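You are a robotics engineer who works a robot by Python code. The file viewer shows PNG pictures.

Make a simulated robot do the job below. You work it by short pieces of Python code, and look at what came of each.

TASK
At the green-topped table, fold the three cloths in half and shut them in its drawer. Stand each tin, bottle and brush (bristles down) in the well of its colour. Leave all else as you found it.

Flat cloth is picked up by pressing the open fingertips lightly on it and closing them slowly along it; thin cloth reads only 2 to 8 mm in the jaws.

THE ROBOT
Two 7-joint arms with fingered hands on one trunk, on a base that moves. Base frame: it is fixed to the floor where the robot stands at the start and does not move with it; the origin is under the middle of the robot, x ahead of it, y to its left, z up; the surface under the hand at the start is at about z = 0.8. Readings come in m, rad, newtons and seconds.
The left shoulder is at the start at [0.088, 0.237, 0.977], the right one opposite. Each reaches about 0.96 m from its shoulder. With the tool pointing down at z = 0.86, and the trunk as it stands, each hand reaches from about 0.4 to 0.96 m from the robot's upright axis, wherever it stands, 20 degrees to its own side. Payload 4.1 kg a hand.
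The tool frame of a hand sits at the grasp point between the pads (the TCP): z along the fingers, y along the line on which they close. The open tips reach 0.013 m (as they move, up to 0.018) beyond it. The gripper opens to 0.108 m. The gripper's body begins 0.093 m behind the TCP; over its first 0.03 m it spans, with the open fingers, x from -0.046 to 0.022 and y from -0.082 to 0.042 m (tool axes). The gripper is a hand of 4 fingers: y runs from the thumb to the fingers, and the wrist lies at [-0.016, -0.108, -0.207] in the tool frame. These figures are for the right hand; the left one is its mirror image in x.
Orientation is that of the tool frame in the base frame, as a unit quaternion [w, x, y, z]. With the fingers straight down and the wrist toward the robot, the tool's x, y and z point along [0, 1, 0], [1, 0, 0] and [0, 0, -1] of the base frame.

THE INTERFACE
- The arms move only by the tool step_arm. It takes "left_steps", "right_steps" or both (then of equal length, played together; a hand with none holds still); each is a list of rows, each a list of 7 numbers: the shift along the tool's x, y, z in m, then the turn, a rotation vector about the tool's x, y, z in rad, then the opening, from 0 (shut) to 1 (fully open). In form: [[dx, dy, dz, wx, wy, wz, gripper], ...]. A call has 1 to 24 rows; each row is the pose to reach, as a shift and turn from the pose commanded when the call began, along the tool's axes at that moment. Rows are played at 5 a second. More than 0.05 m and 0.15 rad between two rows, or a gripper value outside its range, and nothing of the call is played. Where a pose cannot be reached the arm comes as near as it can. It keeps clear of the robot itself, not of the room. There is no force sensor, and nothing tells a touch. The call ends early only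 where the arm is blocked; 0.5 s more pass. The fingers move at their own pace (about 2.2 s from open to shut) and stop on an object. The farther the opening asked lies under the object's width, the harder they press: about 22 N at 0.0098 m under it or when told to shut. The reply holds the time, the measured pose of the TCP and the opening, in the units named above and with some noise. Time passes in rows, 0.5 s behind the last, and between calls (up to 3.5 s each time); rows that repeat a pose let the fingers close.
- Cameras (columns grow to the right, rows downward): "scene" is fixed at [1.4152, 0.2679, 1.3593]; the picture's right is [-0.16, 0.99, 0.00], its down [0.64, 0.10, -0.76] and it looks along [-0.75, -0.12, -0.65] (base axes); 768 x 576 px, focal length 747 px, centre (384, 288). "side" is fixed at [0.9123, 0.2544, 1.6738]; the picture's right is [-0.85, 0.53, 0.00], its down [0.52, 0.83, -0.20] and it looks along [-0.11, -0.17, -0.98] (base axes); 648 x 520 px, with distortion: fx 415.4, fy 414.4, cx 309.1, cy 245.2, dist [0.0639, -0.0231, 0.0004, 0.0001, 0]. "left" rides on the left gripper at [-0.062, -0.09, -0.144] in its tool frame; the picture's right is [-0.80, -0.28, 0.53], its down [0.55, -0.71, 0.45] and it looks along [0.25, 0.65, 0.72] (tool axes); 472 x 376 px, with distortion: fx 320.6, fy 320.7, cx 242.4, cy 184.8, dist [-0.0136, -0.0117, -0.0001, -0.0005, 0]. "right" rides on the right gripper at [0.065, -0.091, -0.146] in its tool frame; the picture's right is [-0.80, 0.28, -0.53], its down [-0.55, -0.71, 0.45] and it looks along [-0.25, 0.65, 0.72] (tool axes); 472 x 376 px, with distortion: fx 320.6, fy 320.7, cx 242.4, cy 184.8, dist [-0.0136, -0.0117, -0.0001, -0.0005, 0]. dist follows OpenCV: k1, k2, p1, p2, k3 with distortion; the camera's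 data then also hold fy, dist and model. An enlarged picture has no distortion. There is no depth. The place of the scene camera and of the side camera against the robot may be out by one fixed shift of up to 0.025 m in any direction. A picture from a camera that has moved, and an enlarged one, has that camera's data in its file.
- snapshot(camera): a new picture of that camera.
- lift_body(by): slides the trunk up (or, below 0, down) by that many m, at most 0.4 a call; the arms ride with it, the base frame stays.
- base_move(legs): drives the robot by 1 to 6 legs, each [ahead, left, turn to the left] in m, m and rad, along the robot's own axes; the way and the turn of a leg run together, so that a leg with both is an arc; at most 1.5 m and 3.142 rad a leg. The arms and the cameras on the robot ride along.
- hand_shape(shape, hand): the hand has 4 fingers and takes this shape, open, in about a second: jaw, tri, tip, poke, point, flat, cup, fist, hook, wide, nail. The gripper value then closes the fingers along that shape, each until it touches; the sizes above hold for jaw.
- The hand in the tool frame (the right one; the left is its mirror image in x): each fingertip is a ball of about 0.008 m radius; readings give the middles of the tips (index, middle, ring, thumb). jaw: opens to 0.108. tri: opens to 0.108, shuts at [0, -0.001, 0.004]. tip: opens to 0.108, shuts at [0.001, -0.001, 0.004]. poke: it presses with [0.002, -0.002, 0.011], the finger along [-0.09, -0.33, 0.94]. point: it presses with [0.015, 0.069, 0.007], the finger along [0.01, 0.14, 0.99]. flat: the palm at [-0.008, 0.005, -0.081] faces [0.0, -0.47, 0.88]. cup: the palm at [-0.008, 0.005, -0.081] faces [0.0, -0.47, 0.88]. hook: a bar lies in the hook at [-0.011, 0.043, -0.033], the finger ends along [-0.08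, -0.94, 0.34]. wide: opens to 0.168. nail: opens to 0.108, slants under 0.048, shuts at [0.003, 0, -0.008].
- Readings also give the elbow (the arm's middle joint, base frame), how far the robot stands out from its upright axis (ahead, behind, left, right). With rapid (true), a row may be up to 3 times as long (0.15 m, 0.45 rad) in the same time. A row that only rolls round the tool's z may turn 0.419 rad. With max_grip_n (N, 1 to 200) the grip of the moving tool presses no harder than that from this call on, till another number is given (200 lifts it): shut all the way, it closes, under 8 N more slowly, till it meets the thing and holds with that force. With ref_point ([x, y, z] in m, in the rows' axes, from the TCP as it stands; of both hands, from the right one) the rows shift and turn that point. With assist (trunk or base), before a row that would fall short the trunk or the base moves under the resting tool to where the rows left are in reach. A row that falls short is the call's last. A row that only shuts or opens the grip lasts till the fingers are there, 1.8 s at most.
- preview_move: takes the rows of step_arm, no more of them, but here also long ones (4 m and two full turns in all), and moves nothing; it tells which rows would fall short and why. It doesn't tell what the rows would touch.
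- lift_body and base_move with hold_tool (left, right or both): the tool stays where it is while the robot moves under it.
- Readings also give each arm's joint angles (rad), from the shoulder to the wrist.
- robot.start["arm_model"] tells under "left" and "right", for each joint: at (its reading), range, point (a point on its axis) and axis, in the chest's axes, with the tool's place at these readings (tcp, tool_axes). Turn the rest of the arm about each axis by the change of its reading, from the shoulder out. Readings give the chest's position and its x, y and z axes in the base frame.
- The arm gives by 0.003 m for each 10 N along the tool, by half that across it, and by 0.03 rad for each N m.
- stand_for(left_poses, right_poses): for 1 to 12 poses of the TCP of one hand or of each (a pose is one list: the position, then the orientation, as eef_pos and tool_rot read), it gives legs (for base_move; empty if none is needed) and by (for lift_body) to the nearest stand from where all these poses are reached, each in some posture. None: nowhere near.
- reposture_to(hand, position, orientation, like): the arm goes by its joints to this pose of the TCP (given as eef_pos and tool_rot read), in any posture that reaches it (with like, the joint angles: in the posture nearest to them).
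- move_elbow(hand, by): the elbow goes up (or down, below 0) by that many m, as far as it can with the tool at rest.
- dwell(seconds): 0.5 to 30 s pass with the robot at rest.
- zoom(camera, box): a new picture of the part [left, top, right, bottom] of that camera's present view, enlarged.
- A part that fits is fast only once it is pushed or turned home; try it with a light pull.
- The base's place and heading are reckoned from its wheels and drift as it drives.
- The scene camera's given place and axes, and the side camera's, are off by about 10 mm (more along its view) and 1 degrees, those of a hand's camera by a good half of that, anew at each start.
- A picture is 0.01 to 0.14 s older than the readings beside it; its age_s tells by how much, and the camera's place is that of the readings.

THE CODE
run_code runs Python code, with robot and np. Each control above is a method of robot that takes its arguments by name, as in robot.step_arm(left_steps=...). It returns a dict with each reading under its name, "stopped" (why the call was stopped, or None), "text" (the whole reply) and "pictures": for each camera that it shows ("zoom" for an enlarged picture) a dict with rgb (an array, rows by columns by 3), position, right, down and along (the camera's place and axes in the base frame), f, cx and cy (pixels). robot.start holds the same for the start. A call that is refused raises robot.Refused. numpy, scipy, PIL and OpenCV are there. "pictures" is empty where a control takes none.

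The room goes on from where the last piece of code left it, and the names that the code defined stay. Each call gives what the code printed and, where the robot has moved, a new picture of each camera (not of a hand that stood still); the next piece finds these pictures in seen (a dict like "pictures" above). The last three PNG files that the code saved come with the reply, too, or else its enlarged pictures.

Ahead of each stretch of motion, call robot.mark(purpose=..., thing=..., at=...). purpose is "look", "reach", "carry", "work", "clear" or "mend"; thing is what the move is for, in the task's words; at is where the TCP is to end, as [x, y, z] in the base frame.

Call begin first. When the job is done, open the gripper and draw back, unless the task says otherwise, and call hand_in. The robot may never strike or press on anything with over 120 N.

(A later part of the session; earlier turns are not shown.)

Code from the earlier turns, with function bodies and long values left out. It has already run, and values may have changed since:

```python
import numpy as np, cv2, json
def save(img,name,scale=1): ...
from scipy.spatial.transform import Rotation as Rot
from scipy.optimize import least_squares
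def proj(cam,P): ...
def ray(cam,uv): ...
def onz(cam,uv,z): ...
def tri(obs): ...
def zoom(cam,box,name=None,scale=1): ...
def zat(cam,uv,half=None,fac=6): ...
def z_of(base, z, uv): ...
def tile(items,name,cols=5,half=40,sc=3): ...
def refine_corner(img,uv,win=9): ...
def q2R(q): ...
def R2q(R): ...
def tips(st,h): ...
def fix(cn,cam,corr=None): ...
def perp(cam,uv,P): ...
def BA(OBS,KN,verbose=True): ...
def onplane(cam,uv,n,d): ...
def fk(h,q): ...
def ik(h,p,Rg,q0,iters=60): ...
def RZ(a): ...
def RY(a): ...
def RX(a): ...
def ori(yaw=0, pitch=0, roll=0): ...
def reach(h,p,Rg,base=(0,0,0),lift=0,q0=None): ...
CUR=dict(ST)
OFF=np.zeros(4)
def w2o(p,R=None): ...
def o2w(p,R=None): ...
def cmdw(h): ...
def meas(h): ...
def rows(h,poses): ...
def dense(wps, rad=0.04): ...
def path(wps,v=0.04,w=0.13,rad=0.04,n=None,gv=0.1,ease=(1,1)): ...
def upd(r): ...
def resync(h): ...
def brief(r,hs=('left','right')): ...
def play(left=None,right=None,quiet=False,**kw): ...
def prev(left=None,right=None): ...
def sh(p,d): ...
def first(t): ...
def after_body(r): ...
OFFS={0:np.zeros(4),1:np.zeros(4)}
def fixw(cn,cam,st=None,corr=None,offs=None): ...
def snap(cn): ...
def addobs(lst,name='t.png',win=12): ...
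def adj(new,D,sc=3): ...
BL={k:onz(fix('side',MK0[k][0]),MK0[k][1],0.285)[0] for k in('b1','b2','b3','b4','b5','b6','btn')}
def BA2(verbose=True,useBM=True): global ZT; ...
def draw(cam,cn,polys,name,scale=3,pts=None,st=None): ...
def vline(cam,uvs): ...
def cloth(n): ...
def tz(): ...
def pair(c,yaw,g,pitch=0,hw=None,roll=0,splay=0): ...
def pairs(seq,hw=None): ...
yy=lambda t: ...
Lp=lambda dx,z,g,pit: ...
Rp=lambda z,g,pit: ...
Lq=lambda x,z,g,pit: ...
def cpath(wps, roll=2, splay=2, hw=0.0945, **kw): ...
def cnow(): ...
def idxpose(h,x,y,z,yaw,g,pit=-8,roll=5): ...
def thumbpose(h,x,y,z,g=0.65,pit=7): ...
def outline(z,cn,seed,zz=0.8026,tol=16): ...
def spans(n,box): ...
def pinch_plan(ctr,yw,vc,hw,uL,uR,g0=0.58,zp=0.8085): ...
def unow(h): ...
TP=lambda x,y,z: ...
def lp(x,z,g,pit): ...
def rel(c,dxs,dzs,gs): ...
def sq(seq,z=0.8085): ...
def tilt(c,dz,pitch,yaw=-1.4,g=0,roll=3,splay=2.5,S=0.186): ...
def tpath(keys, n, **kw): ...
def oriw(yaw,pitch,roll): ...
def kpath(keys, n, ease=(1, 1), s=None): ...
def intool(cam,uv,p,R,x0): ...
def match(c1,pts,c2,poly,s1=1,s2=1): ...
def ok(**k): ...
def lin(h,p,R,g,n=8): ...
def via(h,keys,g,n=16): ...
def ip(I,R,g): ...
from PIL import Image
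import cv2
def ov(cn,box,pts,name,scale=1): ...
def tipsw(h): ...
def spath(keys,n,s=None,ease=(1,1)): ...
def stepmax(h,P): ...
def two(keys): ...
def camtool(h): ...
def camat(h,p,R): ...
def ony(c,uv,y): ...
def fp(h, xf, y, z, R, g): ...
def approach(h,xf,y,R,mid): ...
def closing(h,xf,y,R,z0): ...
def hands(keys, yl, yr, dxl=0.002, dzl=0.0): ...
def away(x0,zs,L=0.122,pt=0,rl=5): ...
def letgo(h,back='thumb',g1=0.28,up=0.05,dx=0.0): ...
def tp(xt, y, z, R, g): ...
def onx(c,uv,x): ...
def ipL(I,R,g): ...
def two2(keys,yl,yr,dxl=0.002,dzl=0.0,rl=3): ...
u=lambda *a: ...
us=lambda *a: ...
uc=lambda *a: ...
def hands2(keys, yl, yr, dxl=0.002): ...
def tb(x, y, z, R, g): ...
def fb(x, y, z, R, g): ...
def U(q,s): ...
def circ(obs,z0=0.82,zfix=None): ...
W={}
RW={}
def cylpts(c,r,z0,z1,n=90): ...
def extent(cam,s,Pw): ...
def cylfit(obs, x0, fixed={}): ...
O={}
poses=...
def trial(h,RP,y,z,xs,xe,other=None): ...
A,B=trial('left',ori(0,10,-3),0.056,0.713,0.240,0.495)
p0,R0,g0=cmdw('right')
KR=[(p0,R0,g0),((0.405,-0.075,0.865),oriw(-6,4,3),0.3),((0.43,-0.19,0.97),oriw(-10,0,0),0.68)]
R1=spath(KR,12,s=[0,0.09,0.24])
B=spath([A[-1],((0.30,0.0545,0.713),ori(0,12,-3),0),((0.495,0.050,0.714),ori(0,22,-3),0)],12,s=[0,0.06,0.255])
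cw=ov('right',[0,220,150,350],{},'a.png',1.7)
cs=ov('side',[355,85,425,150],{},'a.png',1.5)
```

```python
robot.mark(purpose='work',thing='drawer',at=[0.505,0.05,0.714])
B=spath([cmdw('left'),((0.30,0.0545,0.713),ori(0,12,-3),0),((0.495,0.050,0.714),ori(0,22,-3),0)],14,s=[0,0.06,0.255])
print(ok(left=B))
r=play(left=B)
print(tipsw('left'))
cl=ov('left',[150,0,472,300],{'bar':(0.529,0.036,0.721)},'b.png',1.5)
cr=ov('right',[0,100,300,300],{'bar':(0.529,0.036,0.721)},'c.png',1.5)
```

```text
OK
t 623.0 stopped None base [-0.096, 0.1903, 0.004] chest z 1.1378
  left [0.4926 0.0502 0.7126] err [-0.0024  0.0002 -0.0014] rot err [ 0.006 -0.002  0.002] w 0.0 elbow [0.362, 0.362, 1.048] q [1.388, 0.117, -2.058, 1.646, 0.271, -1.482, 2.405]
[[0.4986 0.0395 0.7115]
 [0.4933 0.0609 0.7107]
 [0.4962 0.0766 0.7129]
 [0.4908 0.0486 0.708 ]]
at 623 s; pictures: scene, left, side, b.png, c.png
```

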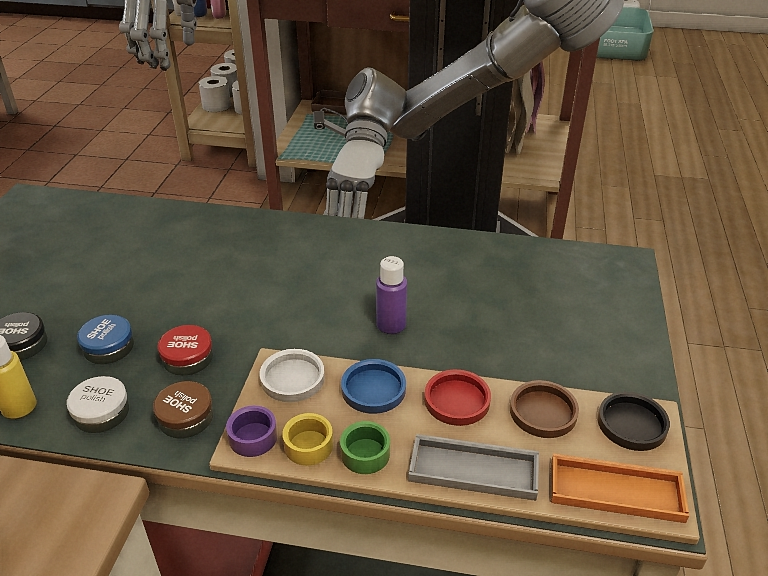

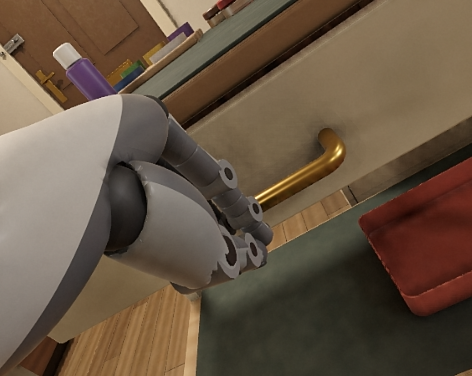

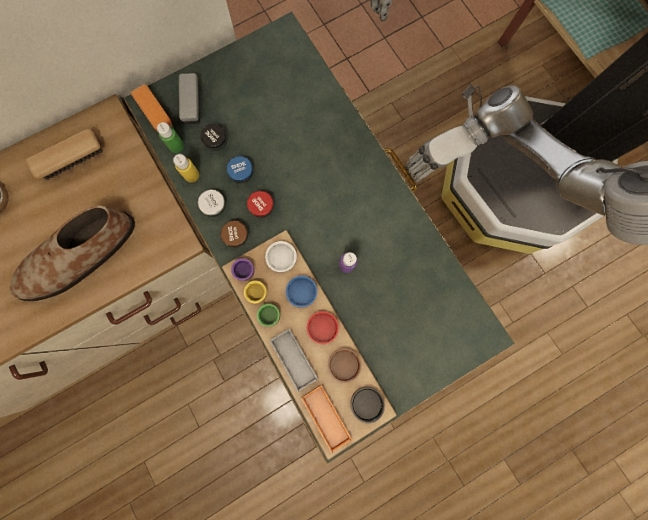

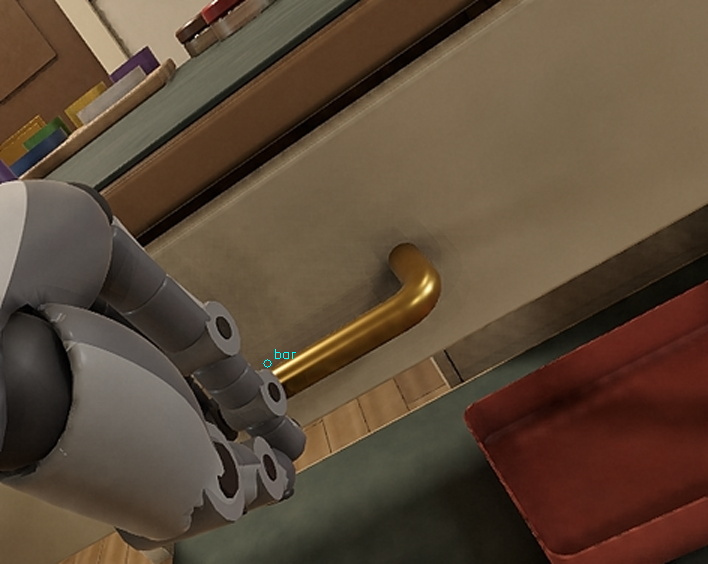

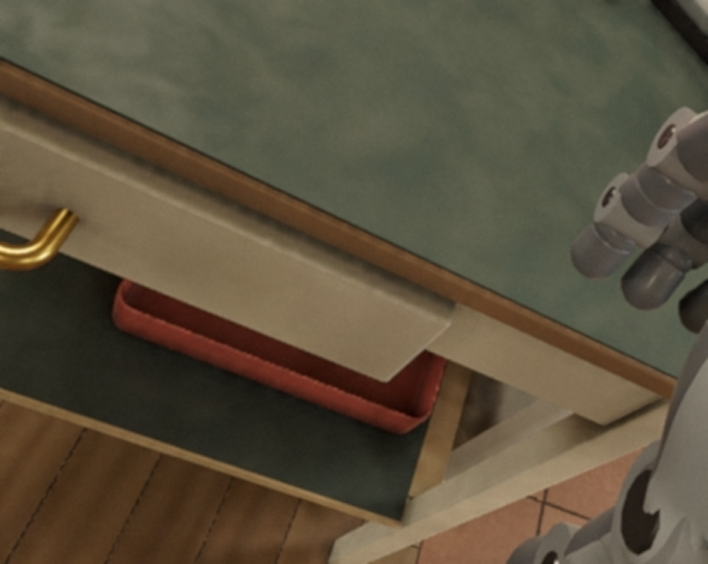

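```python
for q in ((300,374),(350,342),(400,311)): print(onz(cl,us(*q),0.721))
print(onz(cr,us(5,257),0.721))
cs=ov('side',[370,135,430,200],{'a':(0.5275,-0.01,0.721),'b':(0.530,0.08,0.721)},'a.png',1.2)
z0=robot.start['pictures']['side']['rgb'];z1=snap('side')['rgb']
Image.fromarray(np.hstack([cv2.resize(z[135:200,370:430],None,fx=8,fy=8,interpolation=cv2.INTER_CUBIC) for z in (z0,z1)])).save('/tmp/b.png')
```

```text
[[0.5108 0.0253 0.721 ]]
[[0.512 0.006 0.721]]
[[ 0.5126 -0.0125  0.721 ]]
[[ 0.5137 -0.0134  0.721 ]]
at 623 s; pictures: a.png, b.png
```

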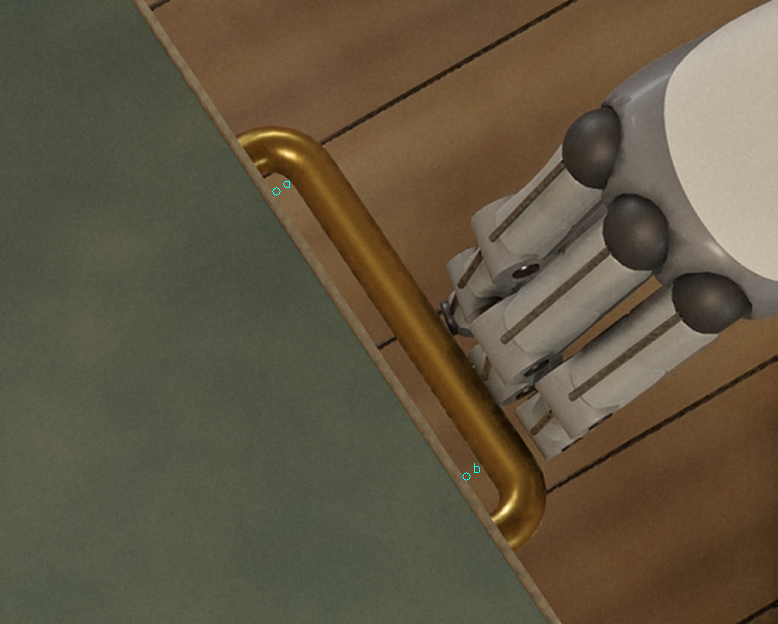

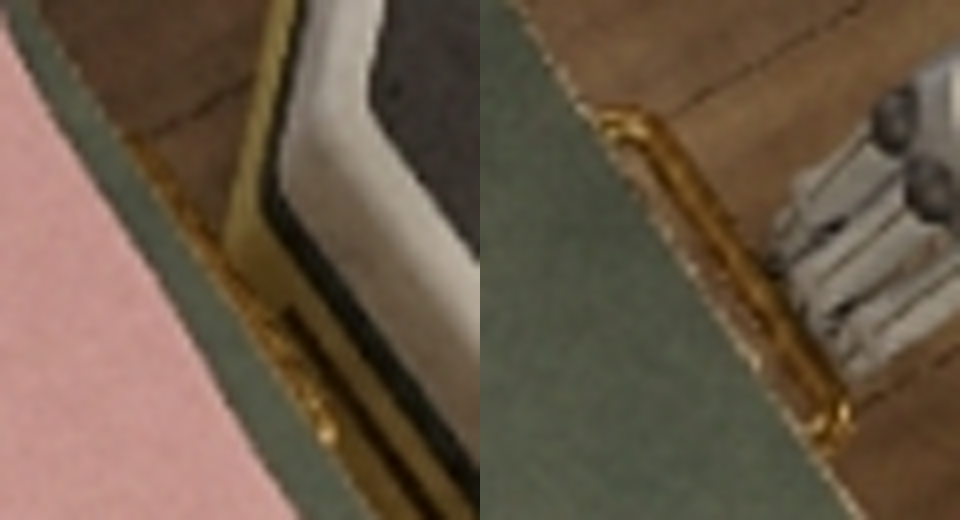

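```python
R=ori(0,22,-3)
r=play(left=[((x,0.0497,0.714),R,0) for x in (0.500,0.506,0.511,0.5145)])
print(tipsw('left'))
cs=ov('side',[370,135,430,200],{'a':(0.5275,-0.01,0.721),'b':(0.530,0.08,0.721)},'a.png',1.2)
z1=snap('side')['rgb']
Image.fromarray(np.hstack([cv2.resize(z[135:200,370:430],None,fx=8,fy=8,interpolation=cv2.INTER_CUBIC) for z in (z0,z1)])).save('/tmp/b.png')
cr=ov('right',[0,100,300,300],{'bar':(0.529,0.036,0.721)},'c.png',1.5)
```

```text
t 624.4 stopped None base [-0.0961, 0.1904, 0.004] chest z 1.1379
  left [0.5102 0.0504 0.7138] err [-0.0043  0.0007 -0.0002] rot err [ 0.005 -0.003  0.002] w 0.0 elbow [0.363, 0.364, 1.048] q [1.386, 0.122, -2.046, 1.599, 0.271, -1.436, 2.381]
[[0.5156 0.0409 0.7116]
 [0.5079 0.061  0.7104]
 [0.5138 0.0768 0.7141]
 [0.5067 0.0501 0.7091]]
at 625 s; pictures: scene, left, side, a.png, b.png, c.png
```

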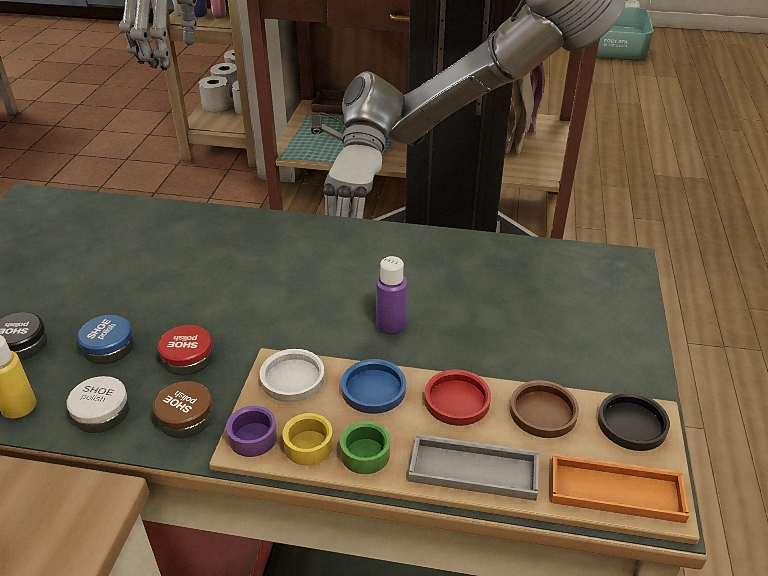

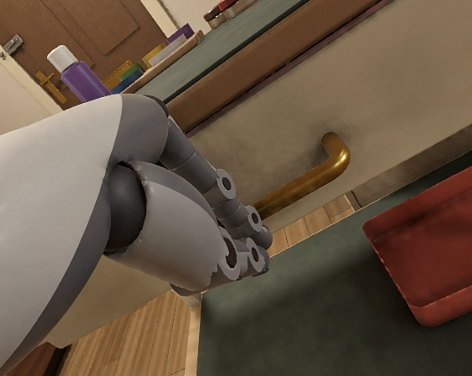

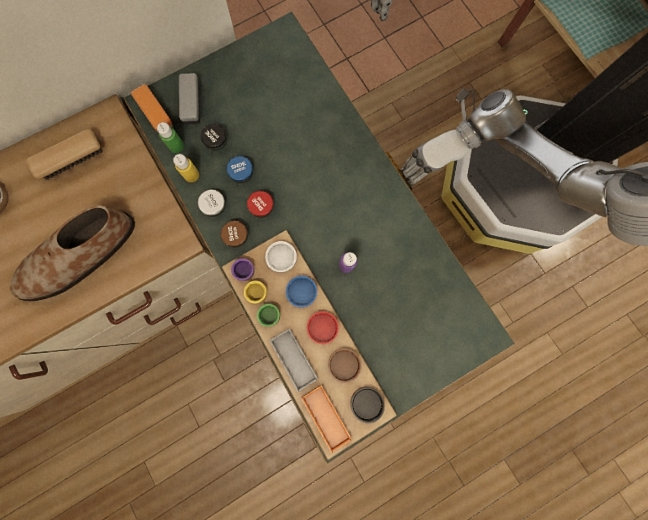

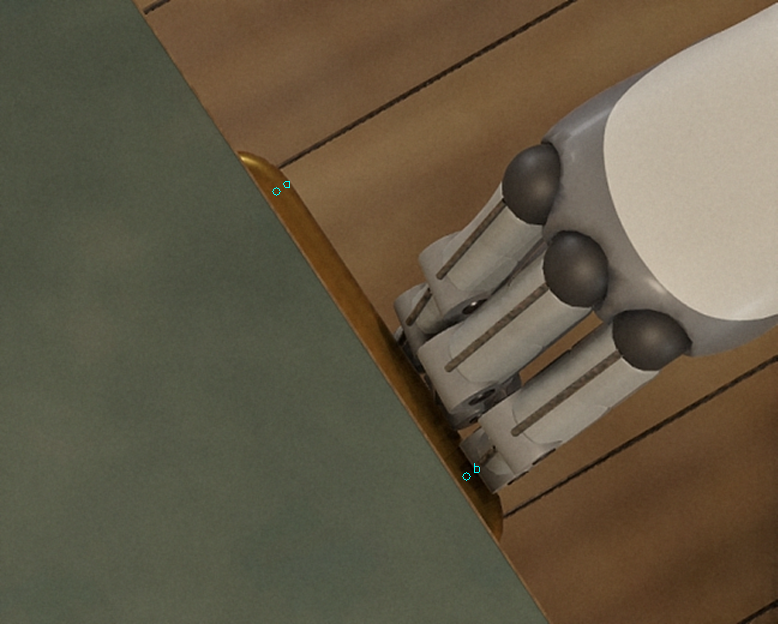

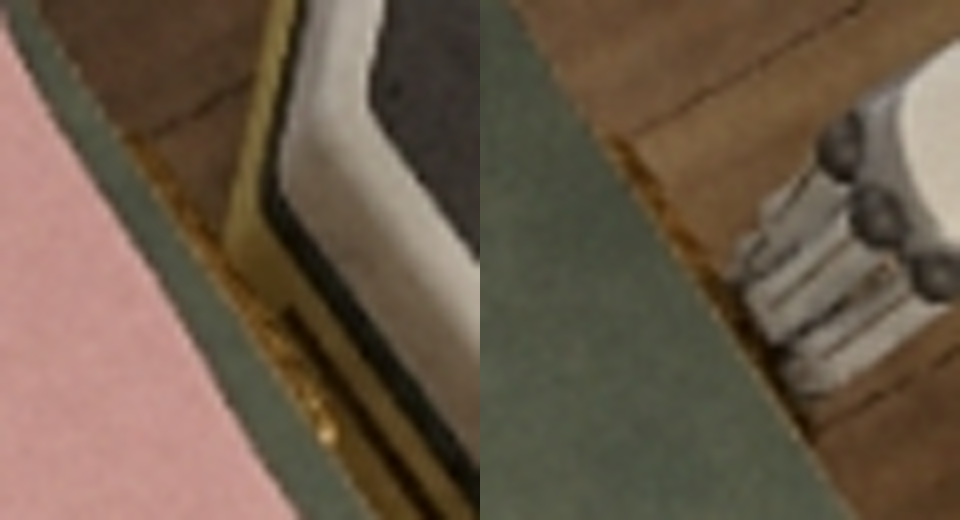

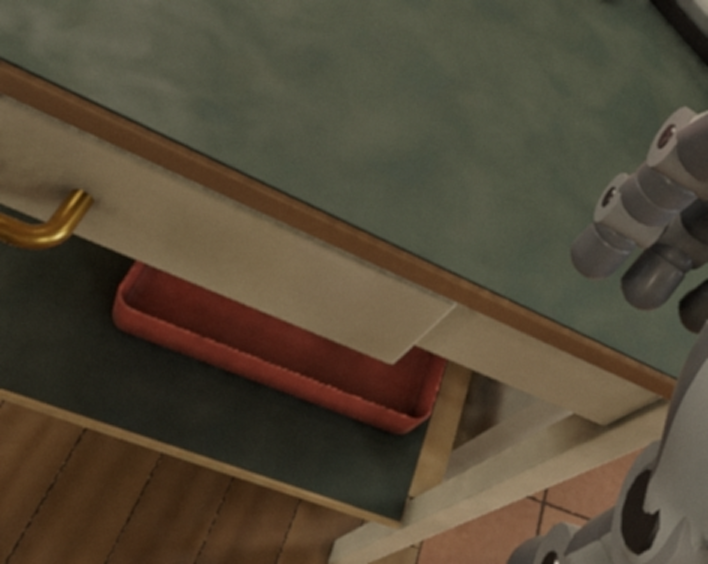

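```python
p0,R0,g0=cmdw('left')
KL=[(p0,R0,0),((0.475,0.058,0.722),ori(0,20,-3),0),((0.435,0.16,0.81),ori(0,12,-2),0.1),((0.42,0.40,0.92),ori(0,4,0),0.3),((0.40,0.57,0.96),ori(5,0,0),0.4)]
LP=spath(KL,19,s=[0,0.055,0.19,0.44,0.61]);print(stepmax('left',LP),ok(left=LP))
q0=np.array(CUR['right_joint angles'])
pt=np.array([0.52,-0.10,0.99]);Rt=ori(0,0,0)
q1,e,Pj=reach('right',pt,Rt,(-0.096,0.19,0),0.17,np.array([1.1,1.15,-1.2,2.0,0.8,-1.2,1.2]));print(q0,q1.round(2),e)
c=np.array([-0.09,0.19,1.138])
for t in np.linspace(0,1,11):
    p,R,Pj,_=fk('right',q0+(q1-q0)*t);print(round(t,1),(p+c).round(2),'z',R[:,2].round(2),'elbow',(Pj[3]+c).round(2),'wrist',(Pj[5]+c).round(2))
```

```text
(np.float64(0.043), 0.041) left hand would fall short: row 12, 13, 14, 15, 16, 17, 18, 19 (row 12: joint 3, 4 at its end (1 is at the shoulder); short by 0.01 m and 0.0 rad; ano
[ 2.023  1.731 -2.094  2.135 -1.92   0.909 -2.035] [ 1.15  1.38 -1.08  2.24  1.01 -1.25  1.23] 5.99567133554002e-06
0.0 [ 0.42 -0.19  0.98] z [ 0.01 -0.   -1.  ] elbow [ 0.07 -0.39  1.3 ] wrist [ 0.31 -0.19  1.18]
0.1 [ 0.42 -0.08  1.01] z [ 0.01  0.52 -0.85] elbow [ 0.09 -0.39  1.3 ] wrist [ 0.31 -0.16  1.2 ]
0.2 [0.43 0.   1.07] z [ 0.08  0.88 -0.47] elbow [ 0.1  -0.39  1.29] wrist [ 0.32 -0.14  1.21]
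0.3 [0.45 0.05 1.14] z [ 0.27  0.96 -0.  ] elbow [ 0.12 -0.38  1.29] wrist [ 0.32 -0.13  1.22]
0.4 [0.49 0.05 1.21] z [0.55 0.77 0.34] elbow [ 0.13 -0.38  1.28] wrist [ 0.33 -0.12  1.24]
0.5 [0.53 0.03 1.24] z [0.82 0.39 0.41] elbow [ 0.15 -0.38  1.27] wrist [ 0.35 -0.11  1.24]
0.6 [ 0.57 -0.02  1.23] z [0.98 0.01 0.19] elbow [ 0.16 -0.38  1.25] wrist [ 0.36 -0.11  1.25]
0.7 [ 0.6  -0.06  1.19] z [ 0.95 -0.25 -0.21] elbow [ 0.17 -0.38  1.24] wrist [ 0.38 -0.11  1.24]
0.8 [ 0.59 -0.08  1.12] z [ 0.71 -0.31 -0.63] elbow [ 0.18 -0.38  1.22] wrist [ 0.39 -0.11  1.23]
0.9 [ 0.57 -0.1   1.05] z [ 0.36 -0.2  -0.91] elbow [ 0.18 -0.38  1.2 ] wrist [ 0.4  -0.11  1.22]
1.0 [ 0.52 -0.1   0.99] z [ 0.  0. -1.] elbow [ 0.19 -0.38  1.18] wrist [ 0.41 -0.12  1.2 ]
at 627 s; pictures: scene, side
```

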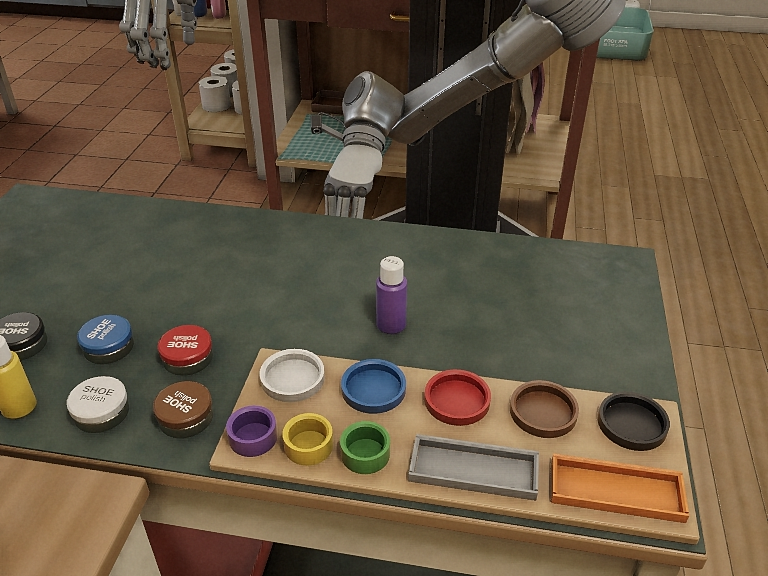

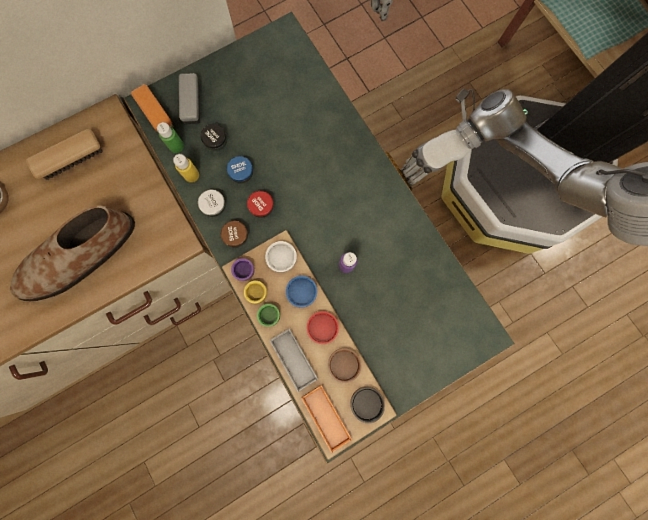

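```python
KL=[(p0,R0,0),((0.482,0.058,0.722),ori(0,20,-3),0),((0.465,0.16,0.80),ori(0,12,-2),0.1),((0.485,0.38,0.885),ori(0,4,0),0.3),((0.475,0.59,0.92),ori(5,0,0),0.4)]
LP=spath(KL,18,s=[0,0.05,0.18,0.41,0.62]);print(stepmax('left',LP),ok(left=LP))
if ok(left=LP)=='OK':
    robot.mark(purpose='clear',thing='drawer',at=[0.475,0.59,0.92])
    r=play(left=LP)
    z1=snap('side')['rgb']
    Image.fromarray(np.hstack([cv2.resize(z[135:200,370:430],None,fx=8,fy=8,interpolation=cv2.INTER_CUBIC) for z in (z0,z1)])).save('/tmp/b.png')
```

```text
(np.float64(0.045), 0.045) OK
t 633.8 stopped None base [-0.096, 0.1903, 0.004] chest z 1.1385
  left [0.4741 0.5952 0.9197] err [-0.0009  0.0052 -0.0003] rot err [ 0.001 -0.001  0.001] w 0.0406 elbow [0.101, 0.779, 1.269] q [1.709, 1.667, -2.129, 2.279, 0.71, -0.754, 1.478]
at 634 s; pictures: scene, left, side, b.png
```

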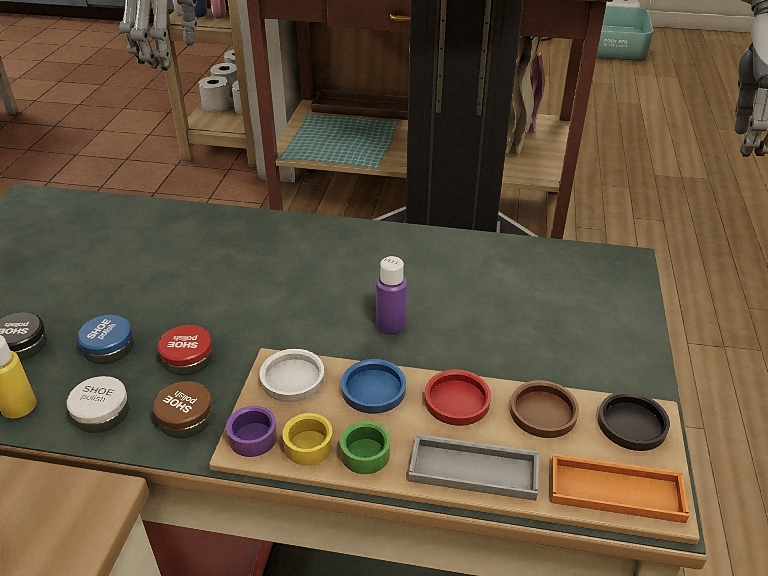

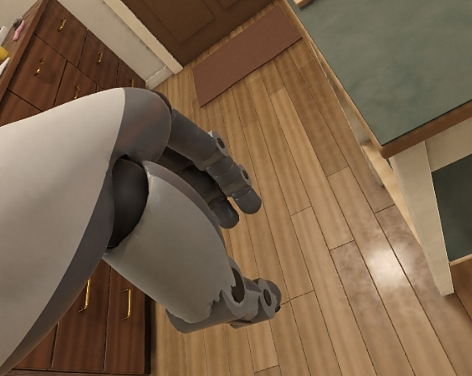

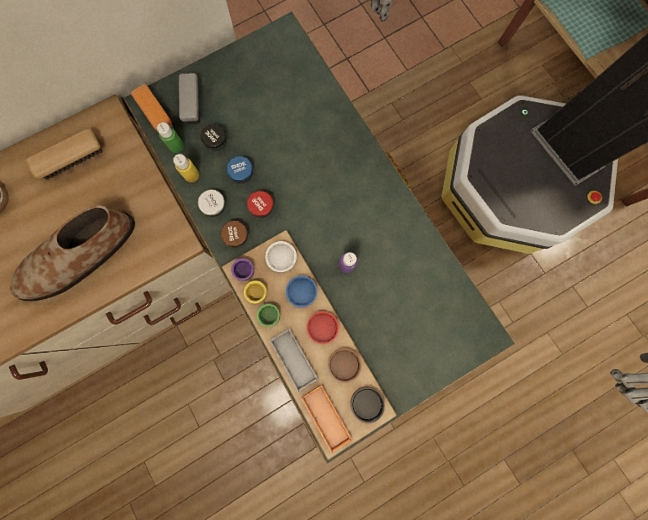

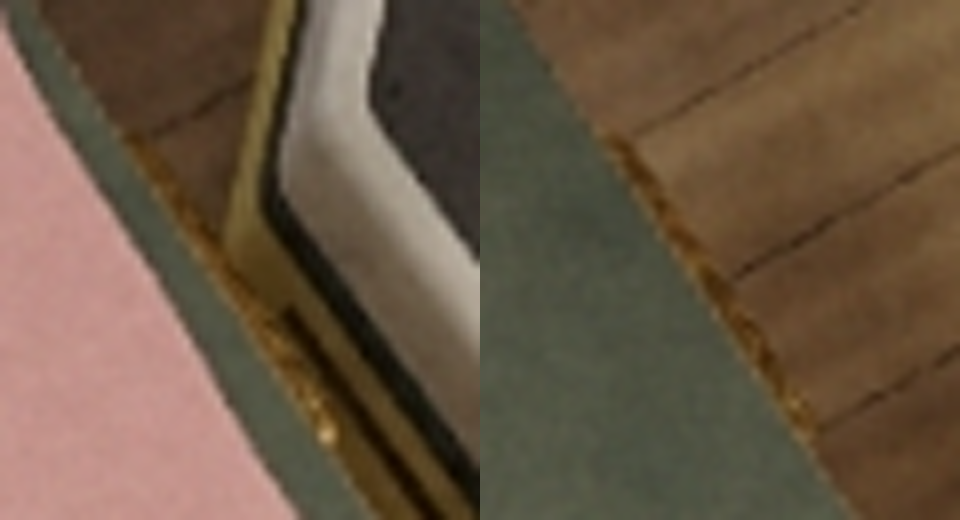

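```python
cL=fixw('left',snap('left'))
print('dresser foot',[onz(cL,q,0.0)[0].round(2) for q in ((148,85),(152,300),(152,370))])
print('leg',[onz(cL,q,0.0)[0].round(2) for q in ((447,293),)])
print('shelf front',[onz(cr,us(*q),z)[0].round(2) for z in (0.15,0.2,0.25) for q in ((0,398),(403,523))], 'leg foot',onz(cr,us(335,555),0.0))
def R2q(R): x,y,z,w=Rot.from_matrix(R).as_quat();return [float(v) for v in (w,x,y,z)]
def pose7(p,R):
    p,R=w2o(p,R);return [float(v) for v in p]+R2q(R)
r=robot.stand_for(right_poses=[pose7(p,ori(yw)) for k,p,yw in poses if k!='hi'])
print({k:v for k,v in r.items() if k!='pictures'})
```

```text
dresser foot [array([2.66, 1.53, 0.  ]), array([0.97, 1.55, 0.  ]), array([0.68, 1.56, 0.  ])]
leg [array([0.59, 0.46, 0.  ])]
shelf front [array([0.61, 0.05, 0.15]), array([ 0.61, -0.42,  0.15]), array([0.59, 0.04, 0.2 ]), array([ 0.59, -0.4 ,  0.2 ]), array([0.58, 0.03, 0.25]), array([ 0.58, -0.39,  0.25])] leg foot [[ 0.5789 -0.3862  0.    ]]
{'stopped': None, 'text': 'legs: [[0.3, 0.0, 0.0], [0.0, 0.0, 0.524]]\nby: -0.1', 'legs': [[0.3, 0.0, 0.0], [0.0, 0.0, 0.524]], 'by': -0.1}
at 634 s; pictures: scene, side
```

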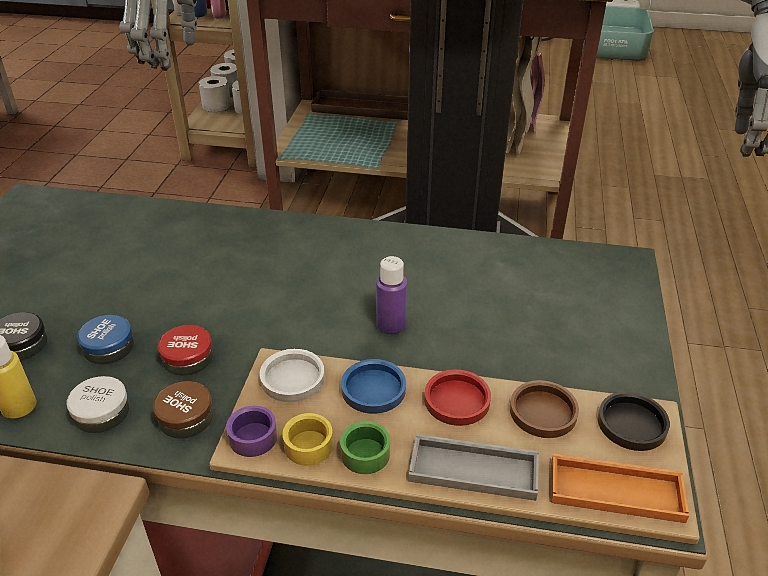

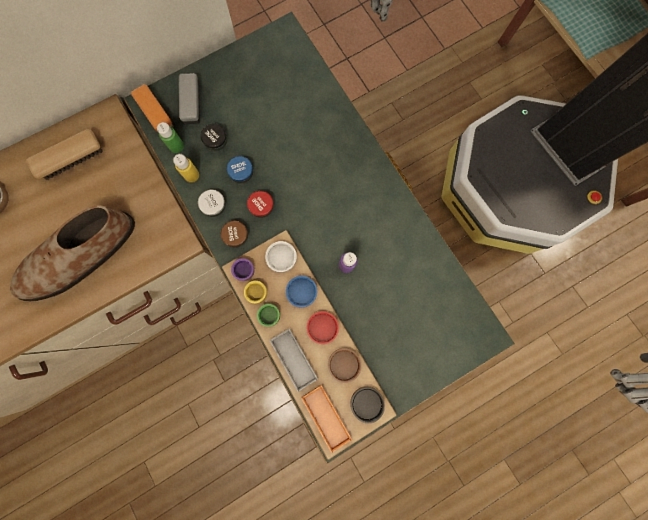

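```python
pt=np.array([0.475,-0.16,0.99]);Rt=ori(-7,0,0)
q1,e,Pj=reach('right',pt,Rt,(-0.096,0.19,0),0.17,np.array([1.2,1.4,-1.2,2.2,1.0,-1.2,1.2]));print(q1.round(2),e)
robot.mark(purpose='reach',thing='red tin',at=[0.81,-0.05,0.99])
P7=pose7(pt,Rt)
try:
    r=robot.reposture_to(hand='right',position=P7[:3],orientation=P7[3:],like=[float(v) for v in q1]);print(r['text'][:300]);after_body(r)
except robot.Refused as e: print('refused',e)
```

```text
[ 1.14  1.59 -1.16  2.35  1.   -1.17  1.33] 0.00012417685301375112
t: 638.1
left_eef_pos: [0.4707, 0.5983, 0.9201]
left_tool_rot: [0.001, 0.673, 0.74, 0.001]
left_width: 0.0406
left_shape: jaw
left_fingertips: [[-0.0087, 0.0295, 0.0037], [0.0077, 0.0285, 0.0043], [0.0277, 0.03, -0.0007], [0.0021, -0.0304, 0.003]]
left_joint angles: [1.71, 1.669, -2.129, 2.281, 0.71
t 638.1 stopped None base [-0.096, 0.1903, 0.004] chest z 1.1381
  left [0.4737 0.5952 0.9201] err [0. 0. 0.] rot err [0. 0. 0.] w 0.0406 elbow [0.1, 0.78, 1.269] q [1.71, 1.669, -2.129, 2.281, 0.714, -0.754, 1.475]
  right [ 0.4751 -0.1602  0.9901] err [0. 0. 0.] rot err [0. 0. 0.] w 0.0749 elbow [0.121, -0.402, 1.217] q [1.107, 1.621, -1.122, 2.377, 1.009, -1.173, 1.332]
at 638 s; pictures: scene, right, side
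```

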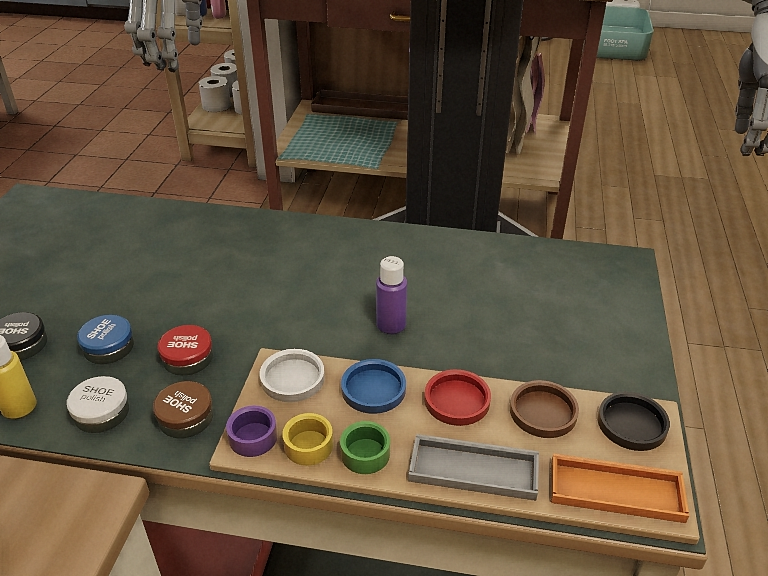

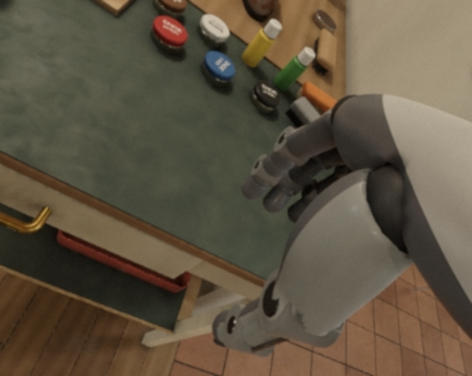

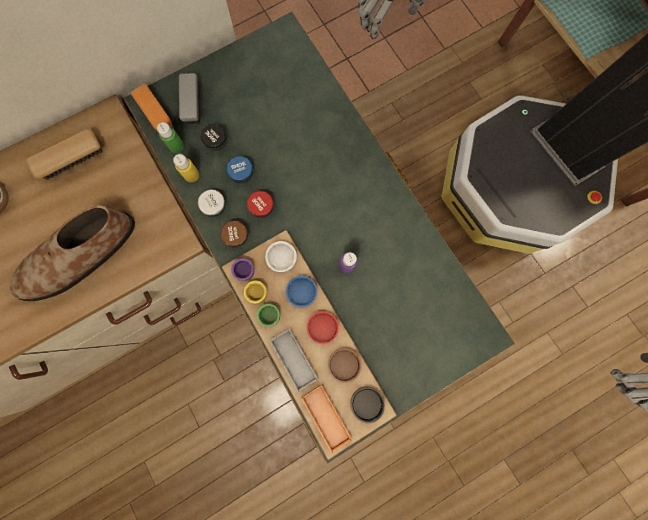

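```python
robot.mark(purpose='reach',thing='red tin',at=[0.82,-0.04,0.99])
r=robot.base_move(legs=[[0.313,0.031,0.12]]);print(r['stopped']);after_body(r)
STAND=3;OFFS[3]=OFFS[2].copy()
print(CUR['stands out'])
```

```text
None
t 640.8 stopped None base [0.2178, 0.2459, 0.138] chest z 1.1381
  left [0.7243 0.7096 0.9192] err [0. 0. 0.] rot err [0. 0. 0.] w 0.0406 elbow [0.33, 0.849, 1.269] q [1.71, 1.667, -2.129, 2.281, 0.714, -0.754, 1.475]
  right [ 0.818  -0.0396  0.9893] err [0. 0. 0.] rot err [0. 0. 0.] w 0.0749 elbow [0.495, -0.321, 1.217] q [1.107, 1.62, -1.122, 2.375, 1.009, -1.173, 1.33]
[0.64, 0.29, 0.67, 0.67]
at 641 s; pictures: scene, right, left, side
```

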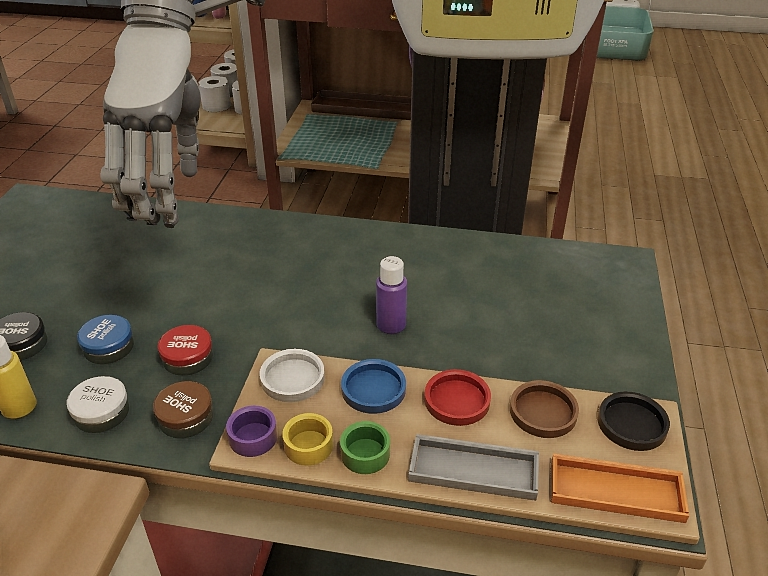

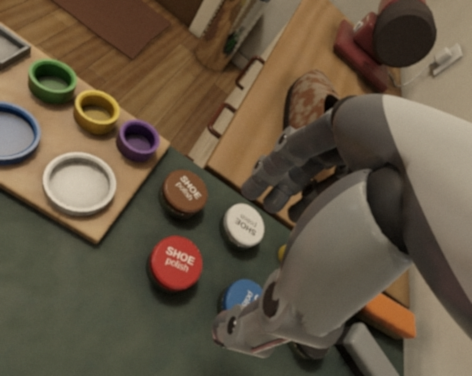

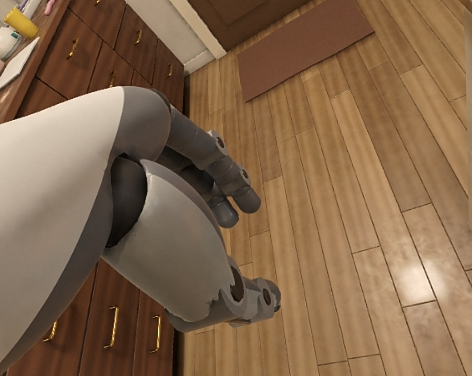

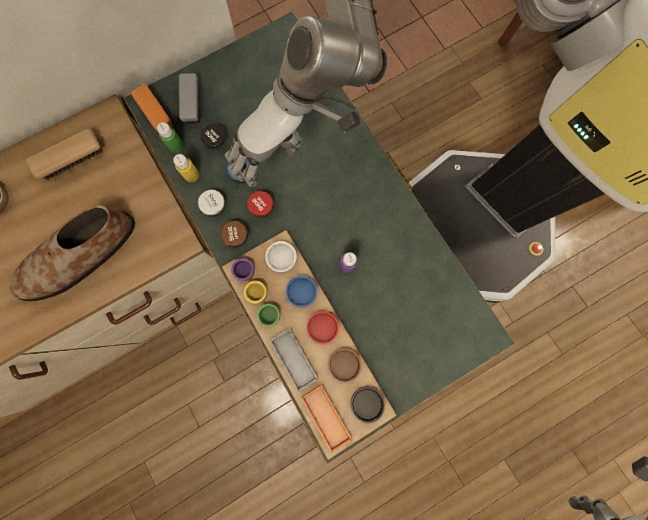

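```python
WELL={k:W[k][0].copy() for k in W}
TIN={k:O[k][0][:2].copy() for k in O}
def ring(c,r,z,n=72):
    a=np.linspace(0,2*np.pi,n+1);return np.stack([c[0]+r*np.cos(a),c[1]+r*np.sin(a),np.full(n+1,z)],1)
def curves():
    C=[ring(w[:2],w[3],w[2]) for w in WELL.values()]
    for k,c in TIN.items(): C+=[ring(c,0.0278,0.8252)]
    for k in RW: C.append(np.vstack([RW[k],RW[k][:1]]))
    return C
def ovc(cn,box,C,name,scale=1.0):
    z=zoom(cn,box);c=fixw(cn,z);im=cv2.resize(z['rgb'],None,fx=scale,fy=scale,interpolation=cv2.INTER_CUBIC)
    for Pw in C:
        if ((Pw-c['position'])@c['along']).min()<0.02: continue
        q=(proj(c,Pw)+0.5)*scale-0.5
        if np.abs(q).max()>2e4: continue
        if len(q)>20:
            for v in q[::3]: cv2.circle(im,(int(round(v[0]*8)),int(round(v[1]*8))),8,(0,255,255),-1,cv2.LINE_AA,3)
        else: cv2.polylines(im,[np.round(q*8).astype(np.int32)],False,(0,255,255),1,cv2.LINE_AA,3)
    Image.fromarray(im).save('/tmp/'+name);c['raw']=z;return c
r1=ovc('right',[0,20,190,230],curves(),'a.png',2.2)
r2=ovc('right',[120,150,290,320],curves(),'b.png',2.2)
od=CUR['robot x, y, heading']
pts={k:o2w(RZ(od[2])@BL[k]+np.array([od[0],od[1],0]),np.eye(3))[0] for k in BL}
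c=ov('side',[400,135,570,310],pts,'c.png',1.5)
```

```text
at 641 s; pictures: a.png, b.png, c.png
```

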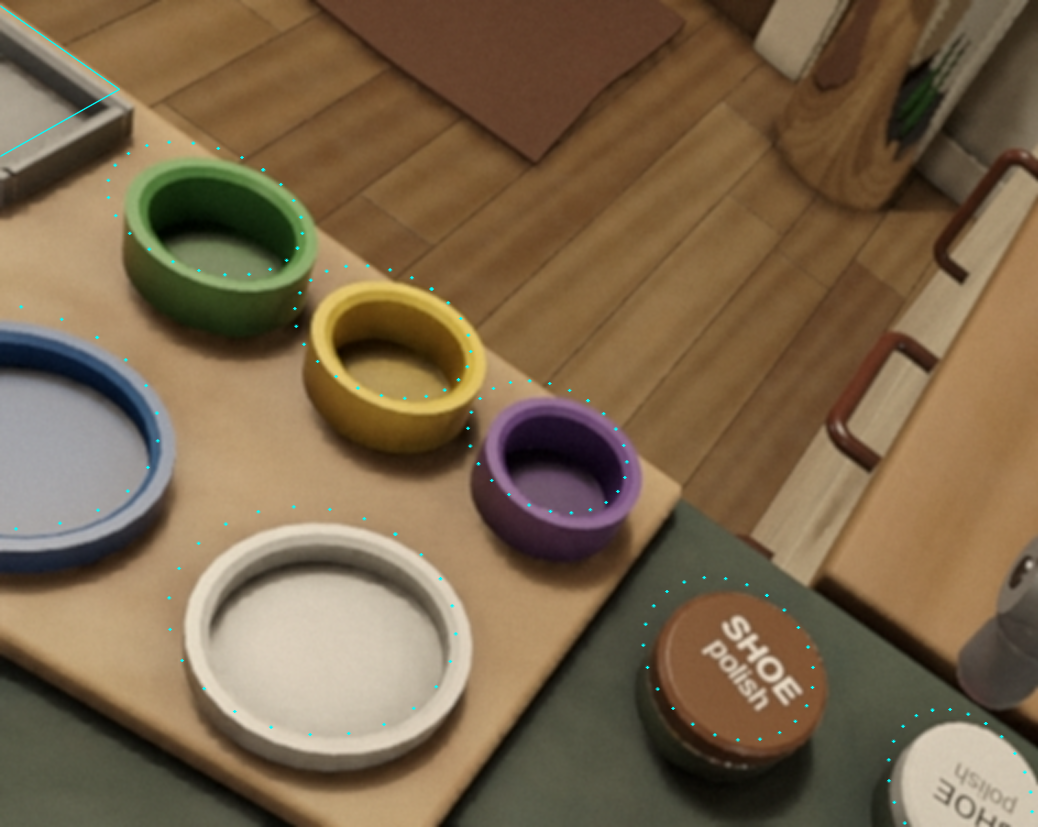

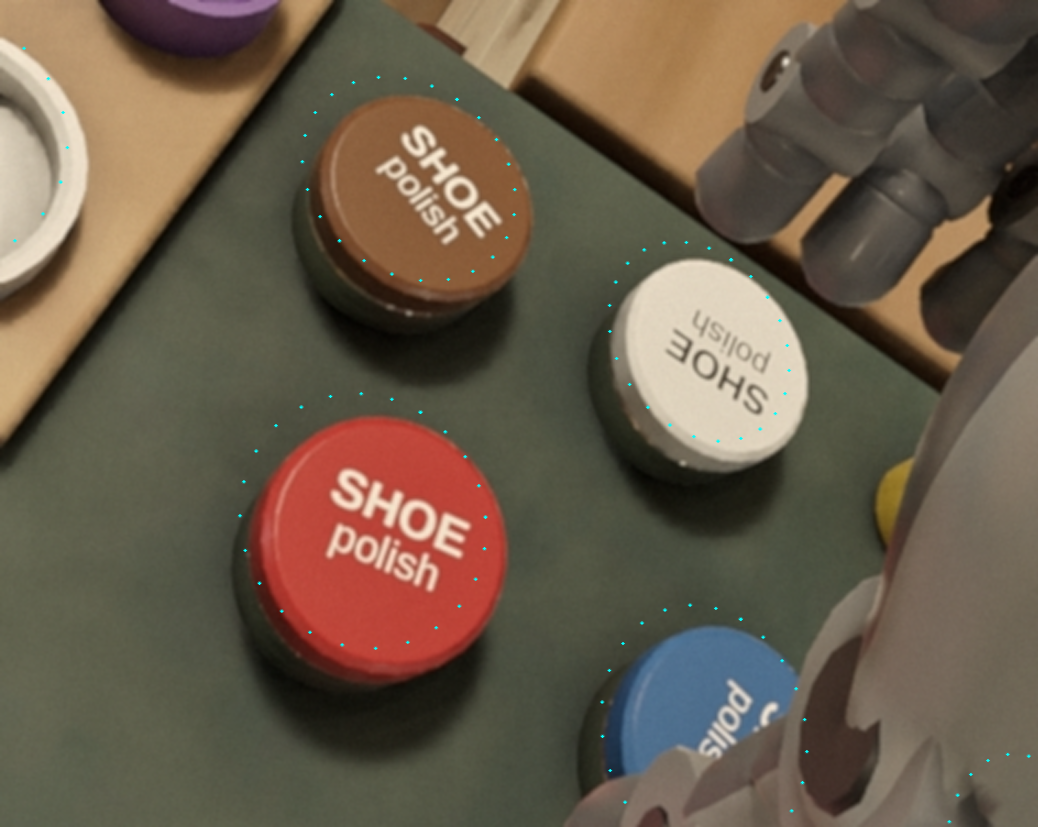

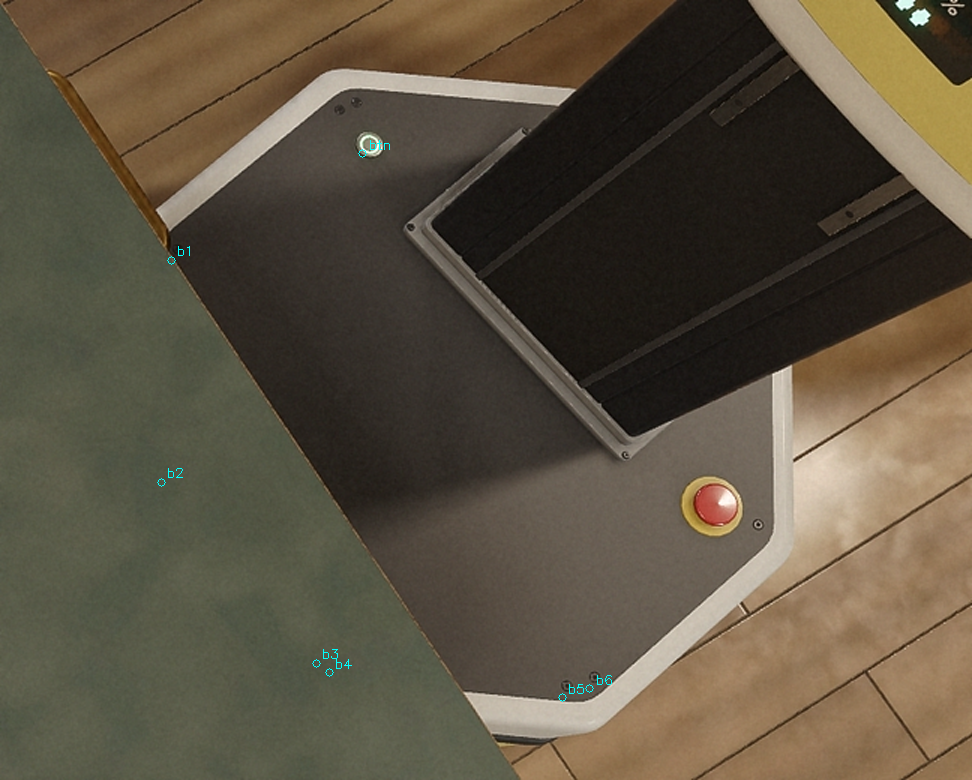

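```python
cS=c
marks={'btn':(370,144),'b5':(566,686),'b6':(594,677)}
def res_marks(o):
    r=[]
    for k,q in marks.items():
        p=RZ(od[2])@BL[k]+np.array([od[0],od[1],0]);pw=RZ(-o[3])@(p-o[:3])
        r+=list((onz(cS,us(*q),pw[2])[0]-pw)[:2])
    return np.array(r)
HOBS=[(r1['raw'],2.2,ring(WELL['green'],WELL['green'][3],WELL['green'][2],180),dict(t=158,l=125,r=317)),
(r1['raw'],2.2,ring(WELL['yellow'],WELL['yellow'][3],WELL['yellow'][2],180),dict(t=282,l=310,r=486,b=416)),
(r1['raw'],2.2,ring(WELL['purple'],WELL['purple'][3],WELL['purple'][2],180),dict(t=398,r=641,l=484,b=530)),
(r1['raw'],2.2,ring(WELL['white'],WELL['white'][3],WELL['white'][2],180),dict(t=522,l=184,r=473,b=754)),
(r1['raw'],2.2,ring(WELL['blue'],WELL['blue'][3],WELL['blue'][2],180),dict(r=176,b=551)),
(r1['raw'],2.2,RW['grey'][1:2],dict(r=131,t=107)),
(r2['raw'],2.2,cylpts(TIN['brown'],0.0278,0.817,0.825,180),dict(t=95,r=534,l=308,b=316)),
(r2['raw'],2.2,cylpts(TIN['red'],0.0278,0.817,0.825,180),dict(t=416,r=508,l=250,b=682)),
(r2['raw'],2.2,cylpts(TIN['white'],0.0278,0.817,0.825,180),dict(t=258,r=809,l=609,b=473))]
def res_hand(o,H=None):
    r=[]
    for z,s,Pw,D in (H or HOBS):
        cam=fixw('right',z,3,None,{3:o});e=extent(cam,s,Pw);dist=np.linalg.norm(Pw.mean(0)-cam['position'])
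        r+=[(e[k]-v)/s/cam['f']*dist for k,v in D.items()]
    return np.array(r)
f4=lambda x:np.array([x[0],x[1],0,x[2]])
x0=OFF[[0,1,3]].copy()
s1=least_squares(lambda x:res_marks(f4(x)),x0);print('marks',s1.x,(s1.fun*1000).round(1))
s2=least_squares(lambda x:res_hand(f4(x)),x0);print('hand',s2.x,(s2.fun*1000).round(1))
s3=least_squares(lambda x:np.concatenate([res_hand(f4(x)),res_marks(f4(x))]),x0);print('both',s3.x,(s3.fun*1000).round(1))
s4=least_squares(lambda x:np.concatenate([res_hand(x),res_marks(x)]),f4(x0));print('both+z',s4.x,(s4.fun*1000).round(1))
for s in (s1,s2,s3):
    o=f4(s.x);print([ (RZ(o[3])@np.array(p)+o[:3]-np.array(p)).round(4)[:2] for p in ((0.87,-0.3,0),(0.9,0.05,0),(0.9,0.43,0))])
```

```text
marks [0.0111 0.0032 0.0115] [ 0.2  0.8 -0.  -0.4 -0.2 -0.4]
hand [-0.0012 -0.0076  0.0079] [ 0.6 -0.5  0.1  0.2  0.  -0.3 -0.1 -0.3 -0.1 -0.3 -0.1  1.1  0.8 -0.3  0.3 -0.1 -0.   1.1  0.   0.4 -0.5  0.2 -0.4 -0.1 -0.5 -0.2 -0.5  0.5 -1.1  0.3 -0.9]
both [-0.0011  0.0076 -0.0077] [ -0.9   2.1   2.2  -1.    1.5   0.8  -1.5  -1.1   0.4   0.3  -1.   -0.8   0.5  -0.7  -1.8   0.8  -3.4   4.8  -1.6   0.2  -0.9  -0.2  -0.7  -0.6  -2.2  -2.
  -0.9   1.3  -1.7  -0.4   0.1 -11.2   1.7  -3.1  -1.8  -3.2  -1.4]
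both+z [ 0.0003  0.0066 -0.0033 -0.0061] [ 0.9  2.4  1.9  0.3  1.3  0.2 -0.5 -0.2 -0.6 -0.3 -0.4 -0.1  0.8 -1.2 -1.7  1.  -2.6  5.   0.5  0.5 -2.2 -1.1 -0.8 -0.9 -3.4 -2.7 -1.9  1.2 -3.6 -1.9 -0.5
 -8.1  1.5 -1.  -2.9 -1.  -2.5]
[array([0.0145, 0.0132]), array([0.0105, 0.0136]), array([0.0061, 0.0135])]
[array([ 0.0011, -0.0008]), array([-0.0016, -0.0005]), array([-0.0046, -0.0006])]
[array([-0.0035,  0.0009]), array([-0.0008,  0.0006]), array([0.0022, 0.0006])]
at 641 s; pictures: none, as the robot has not moved
```

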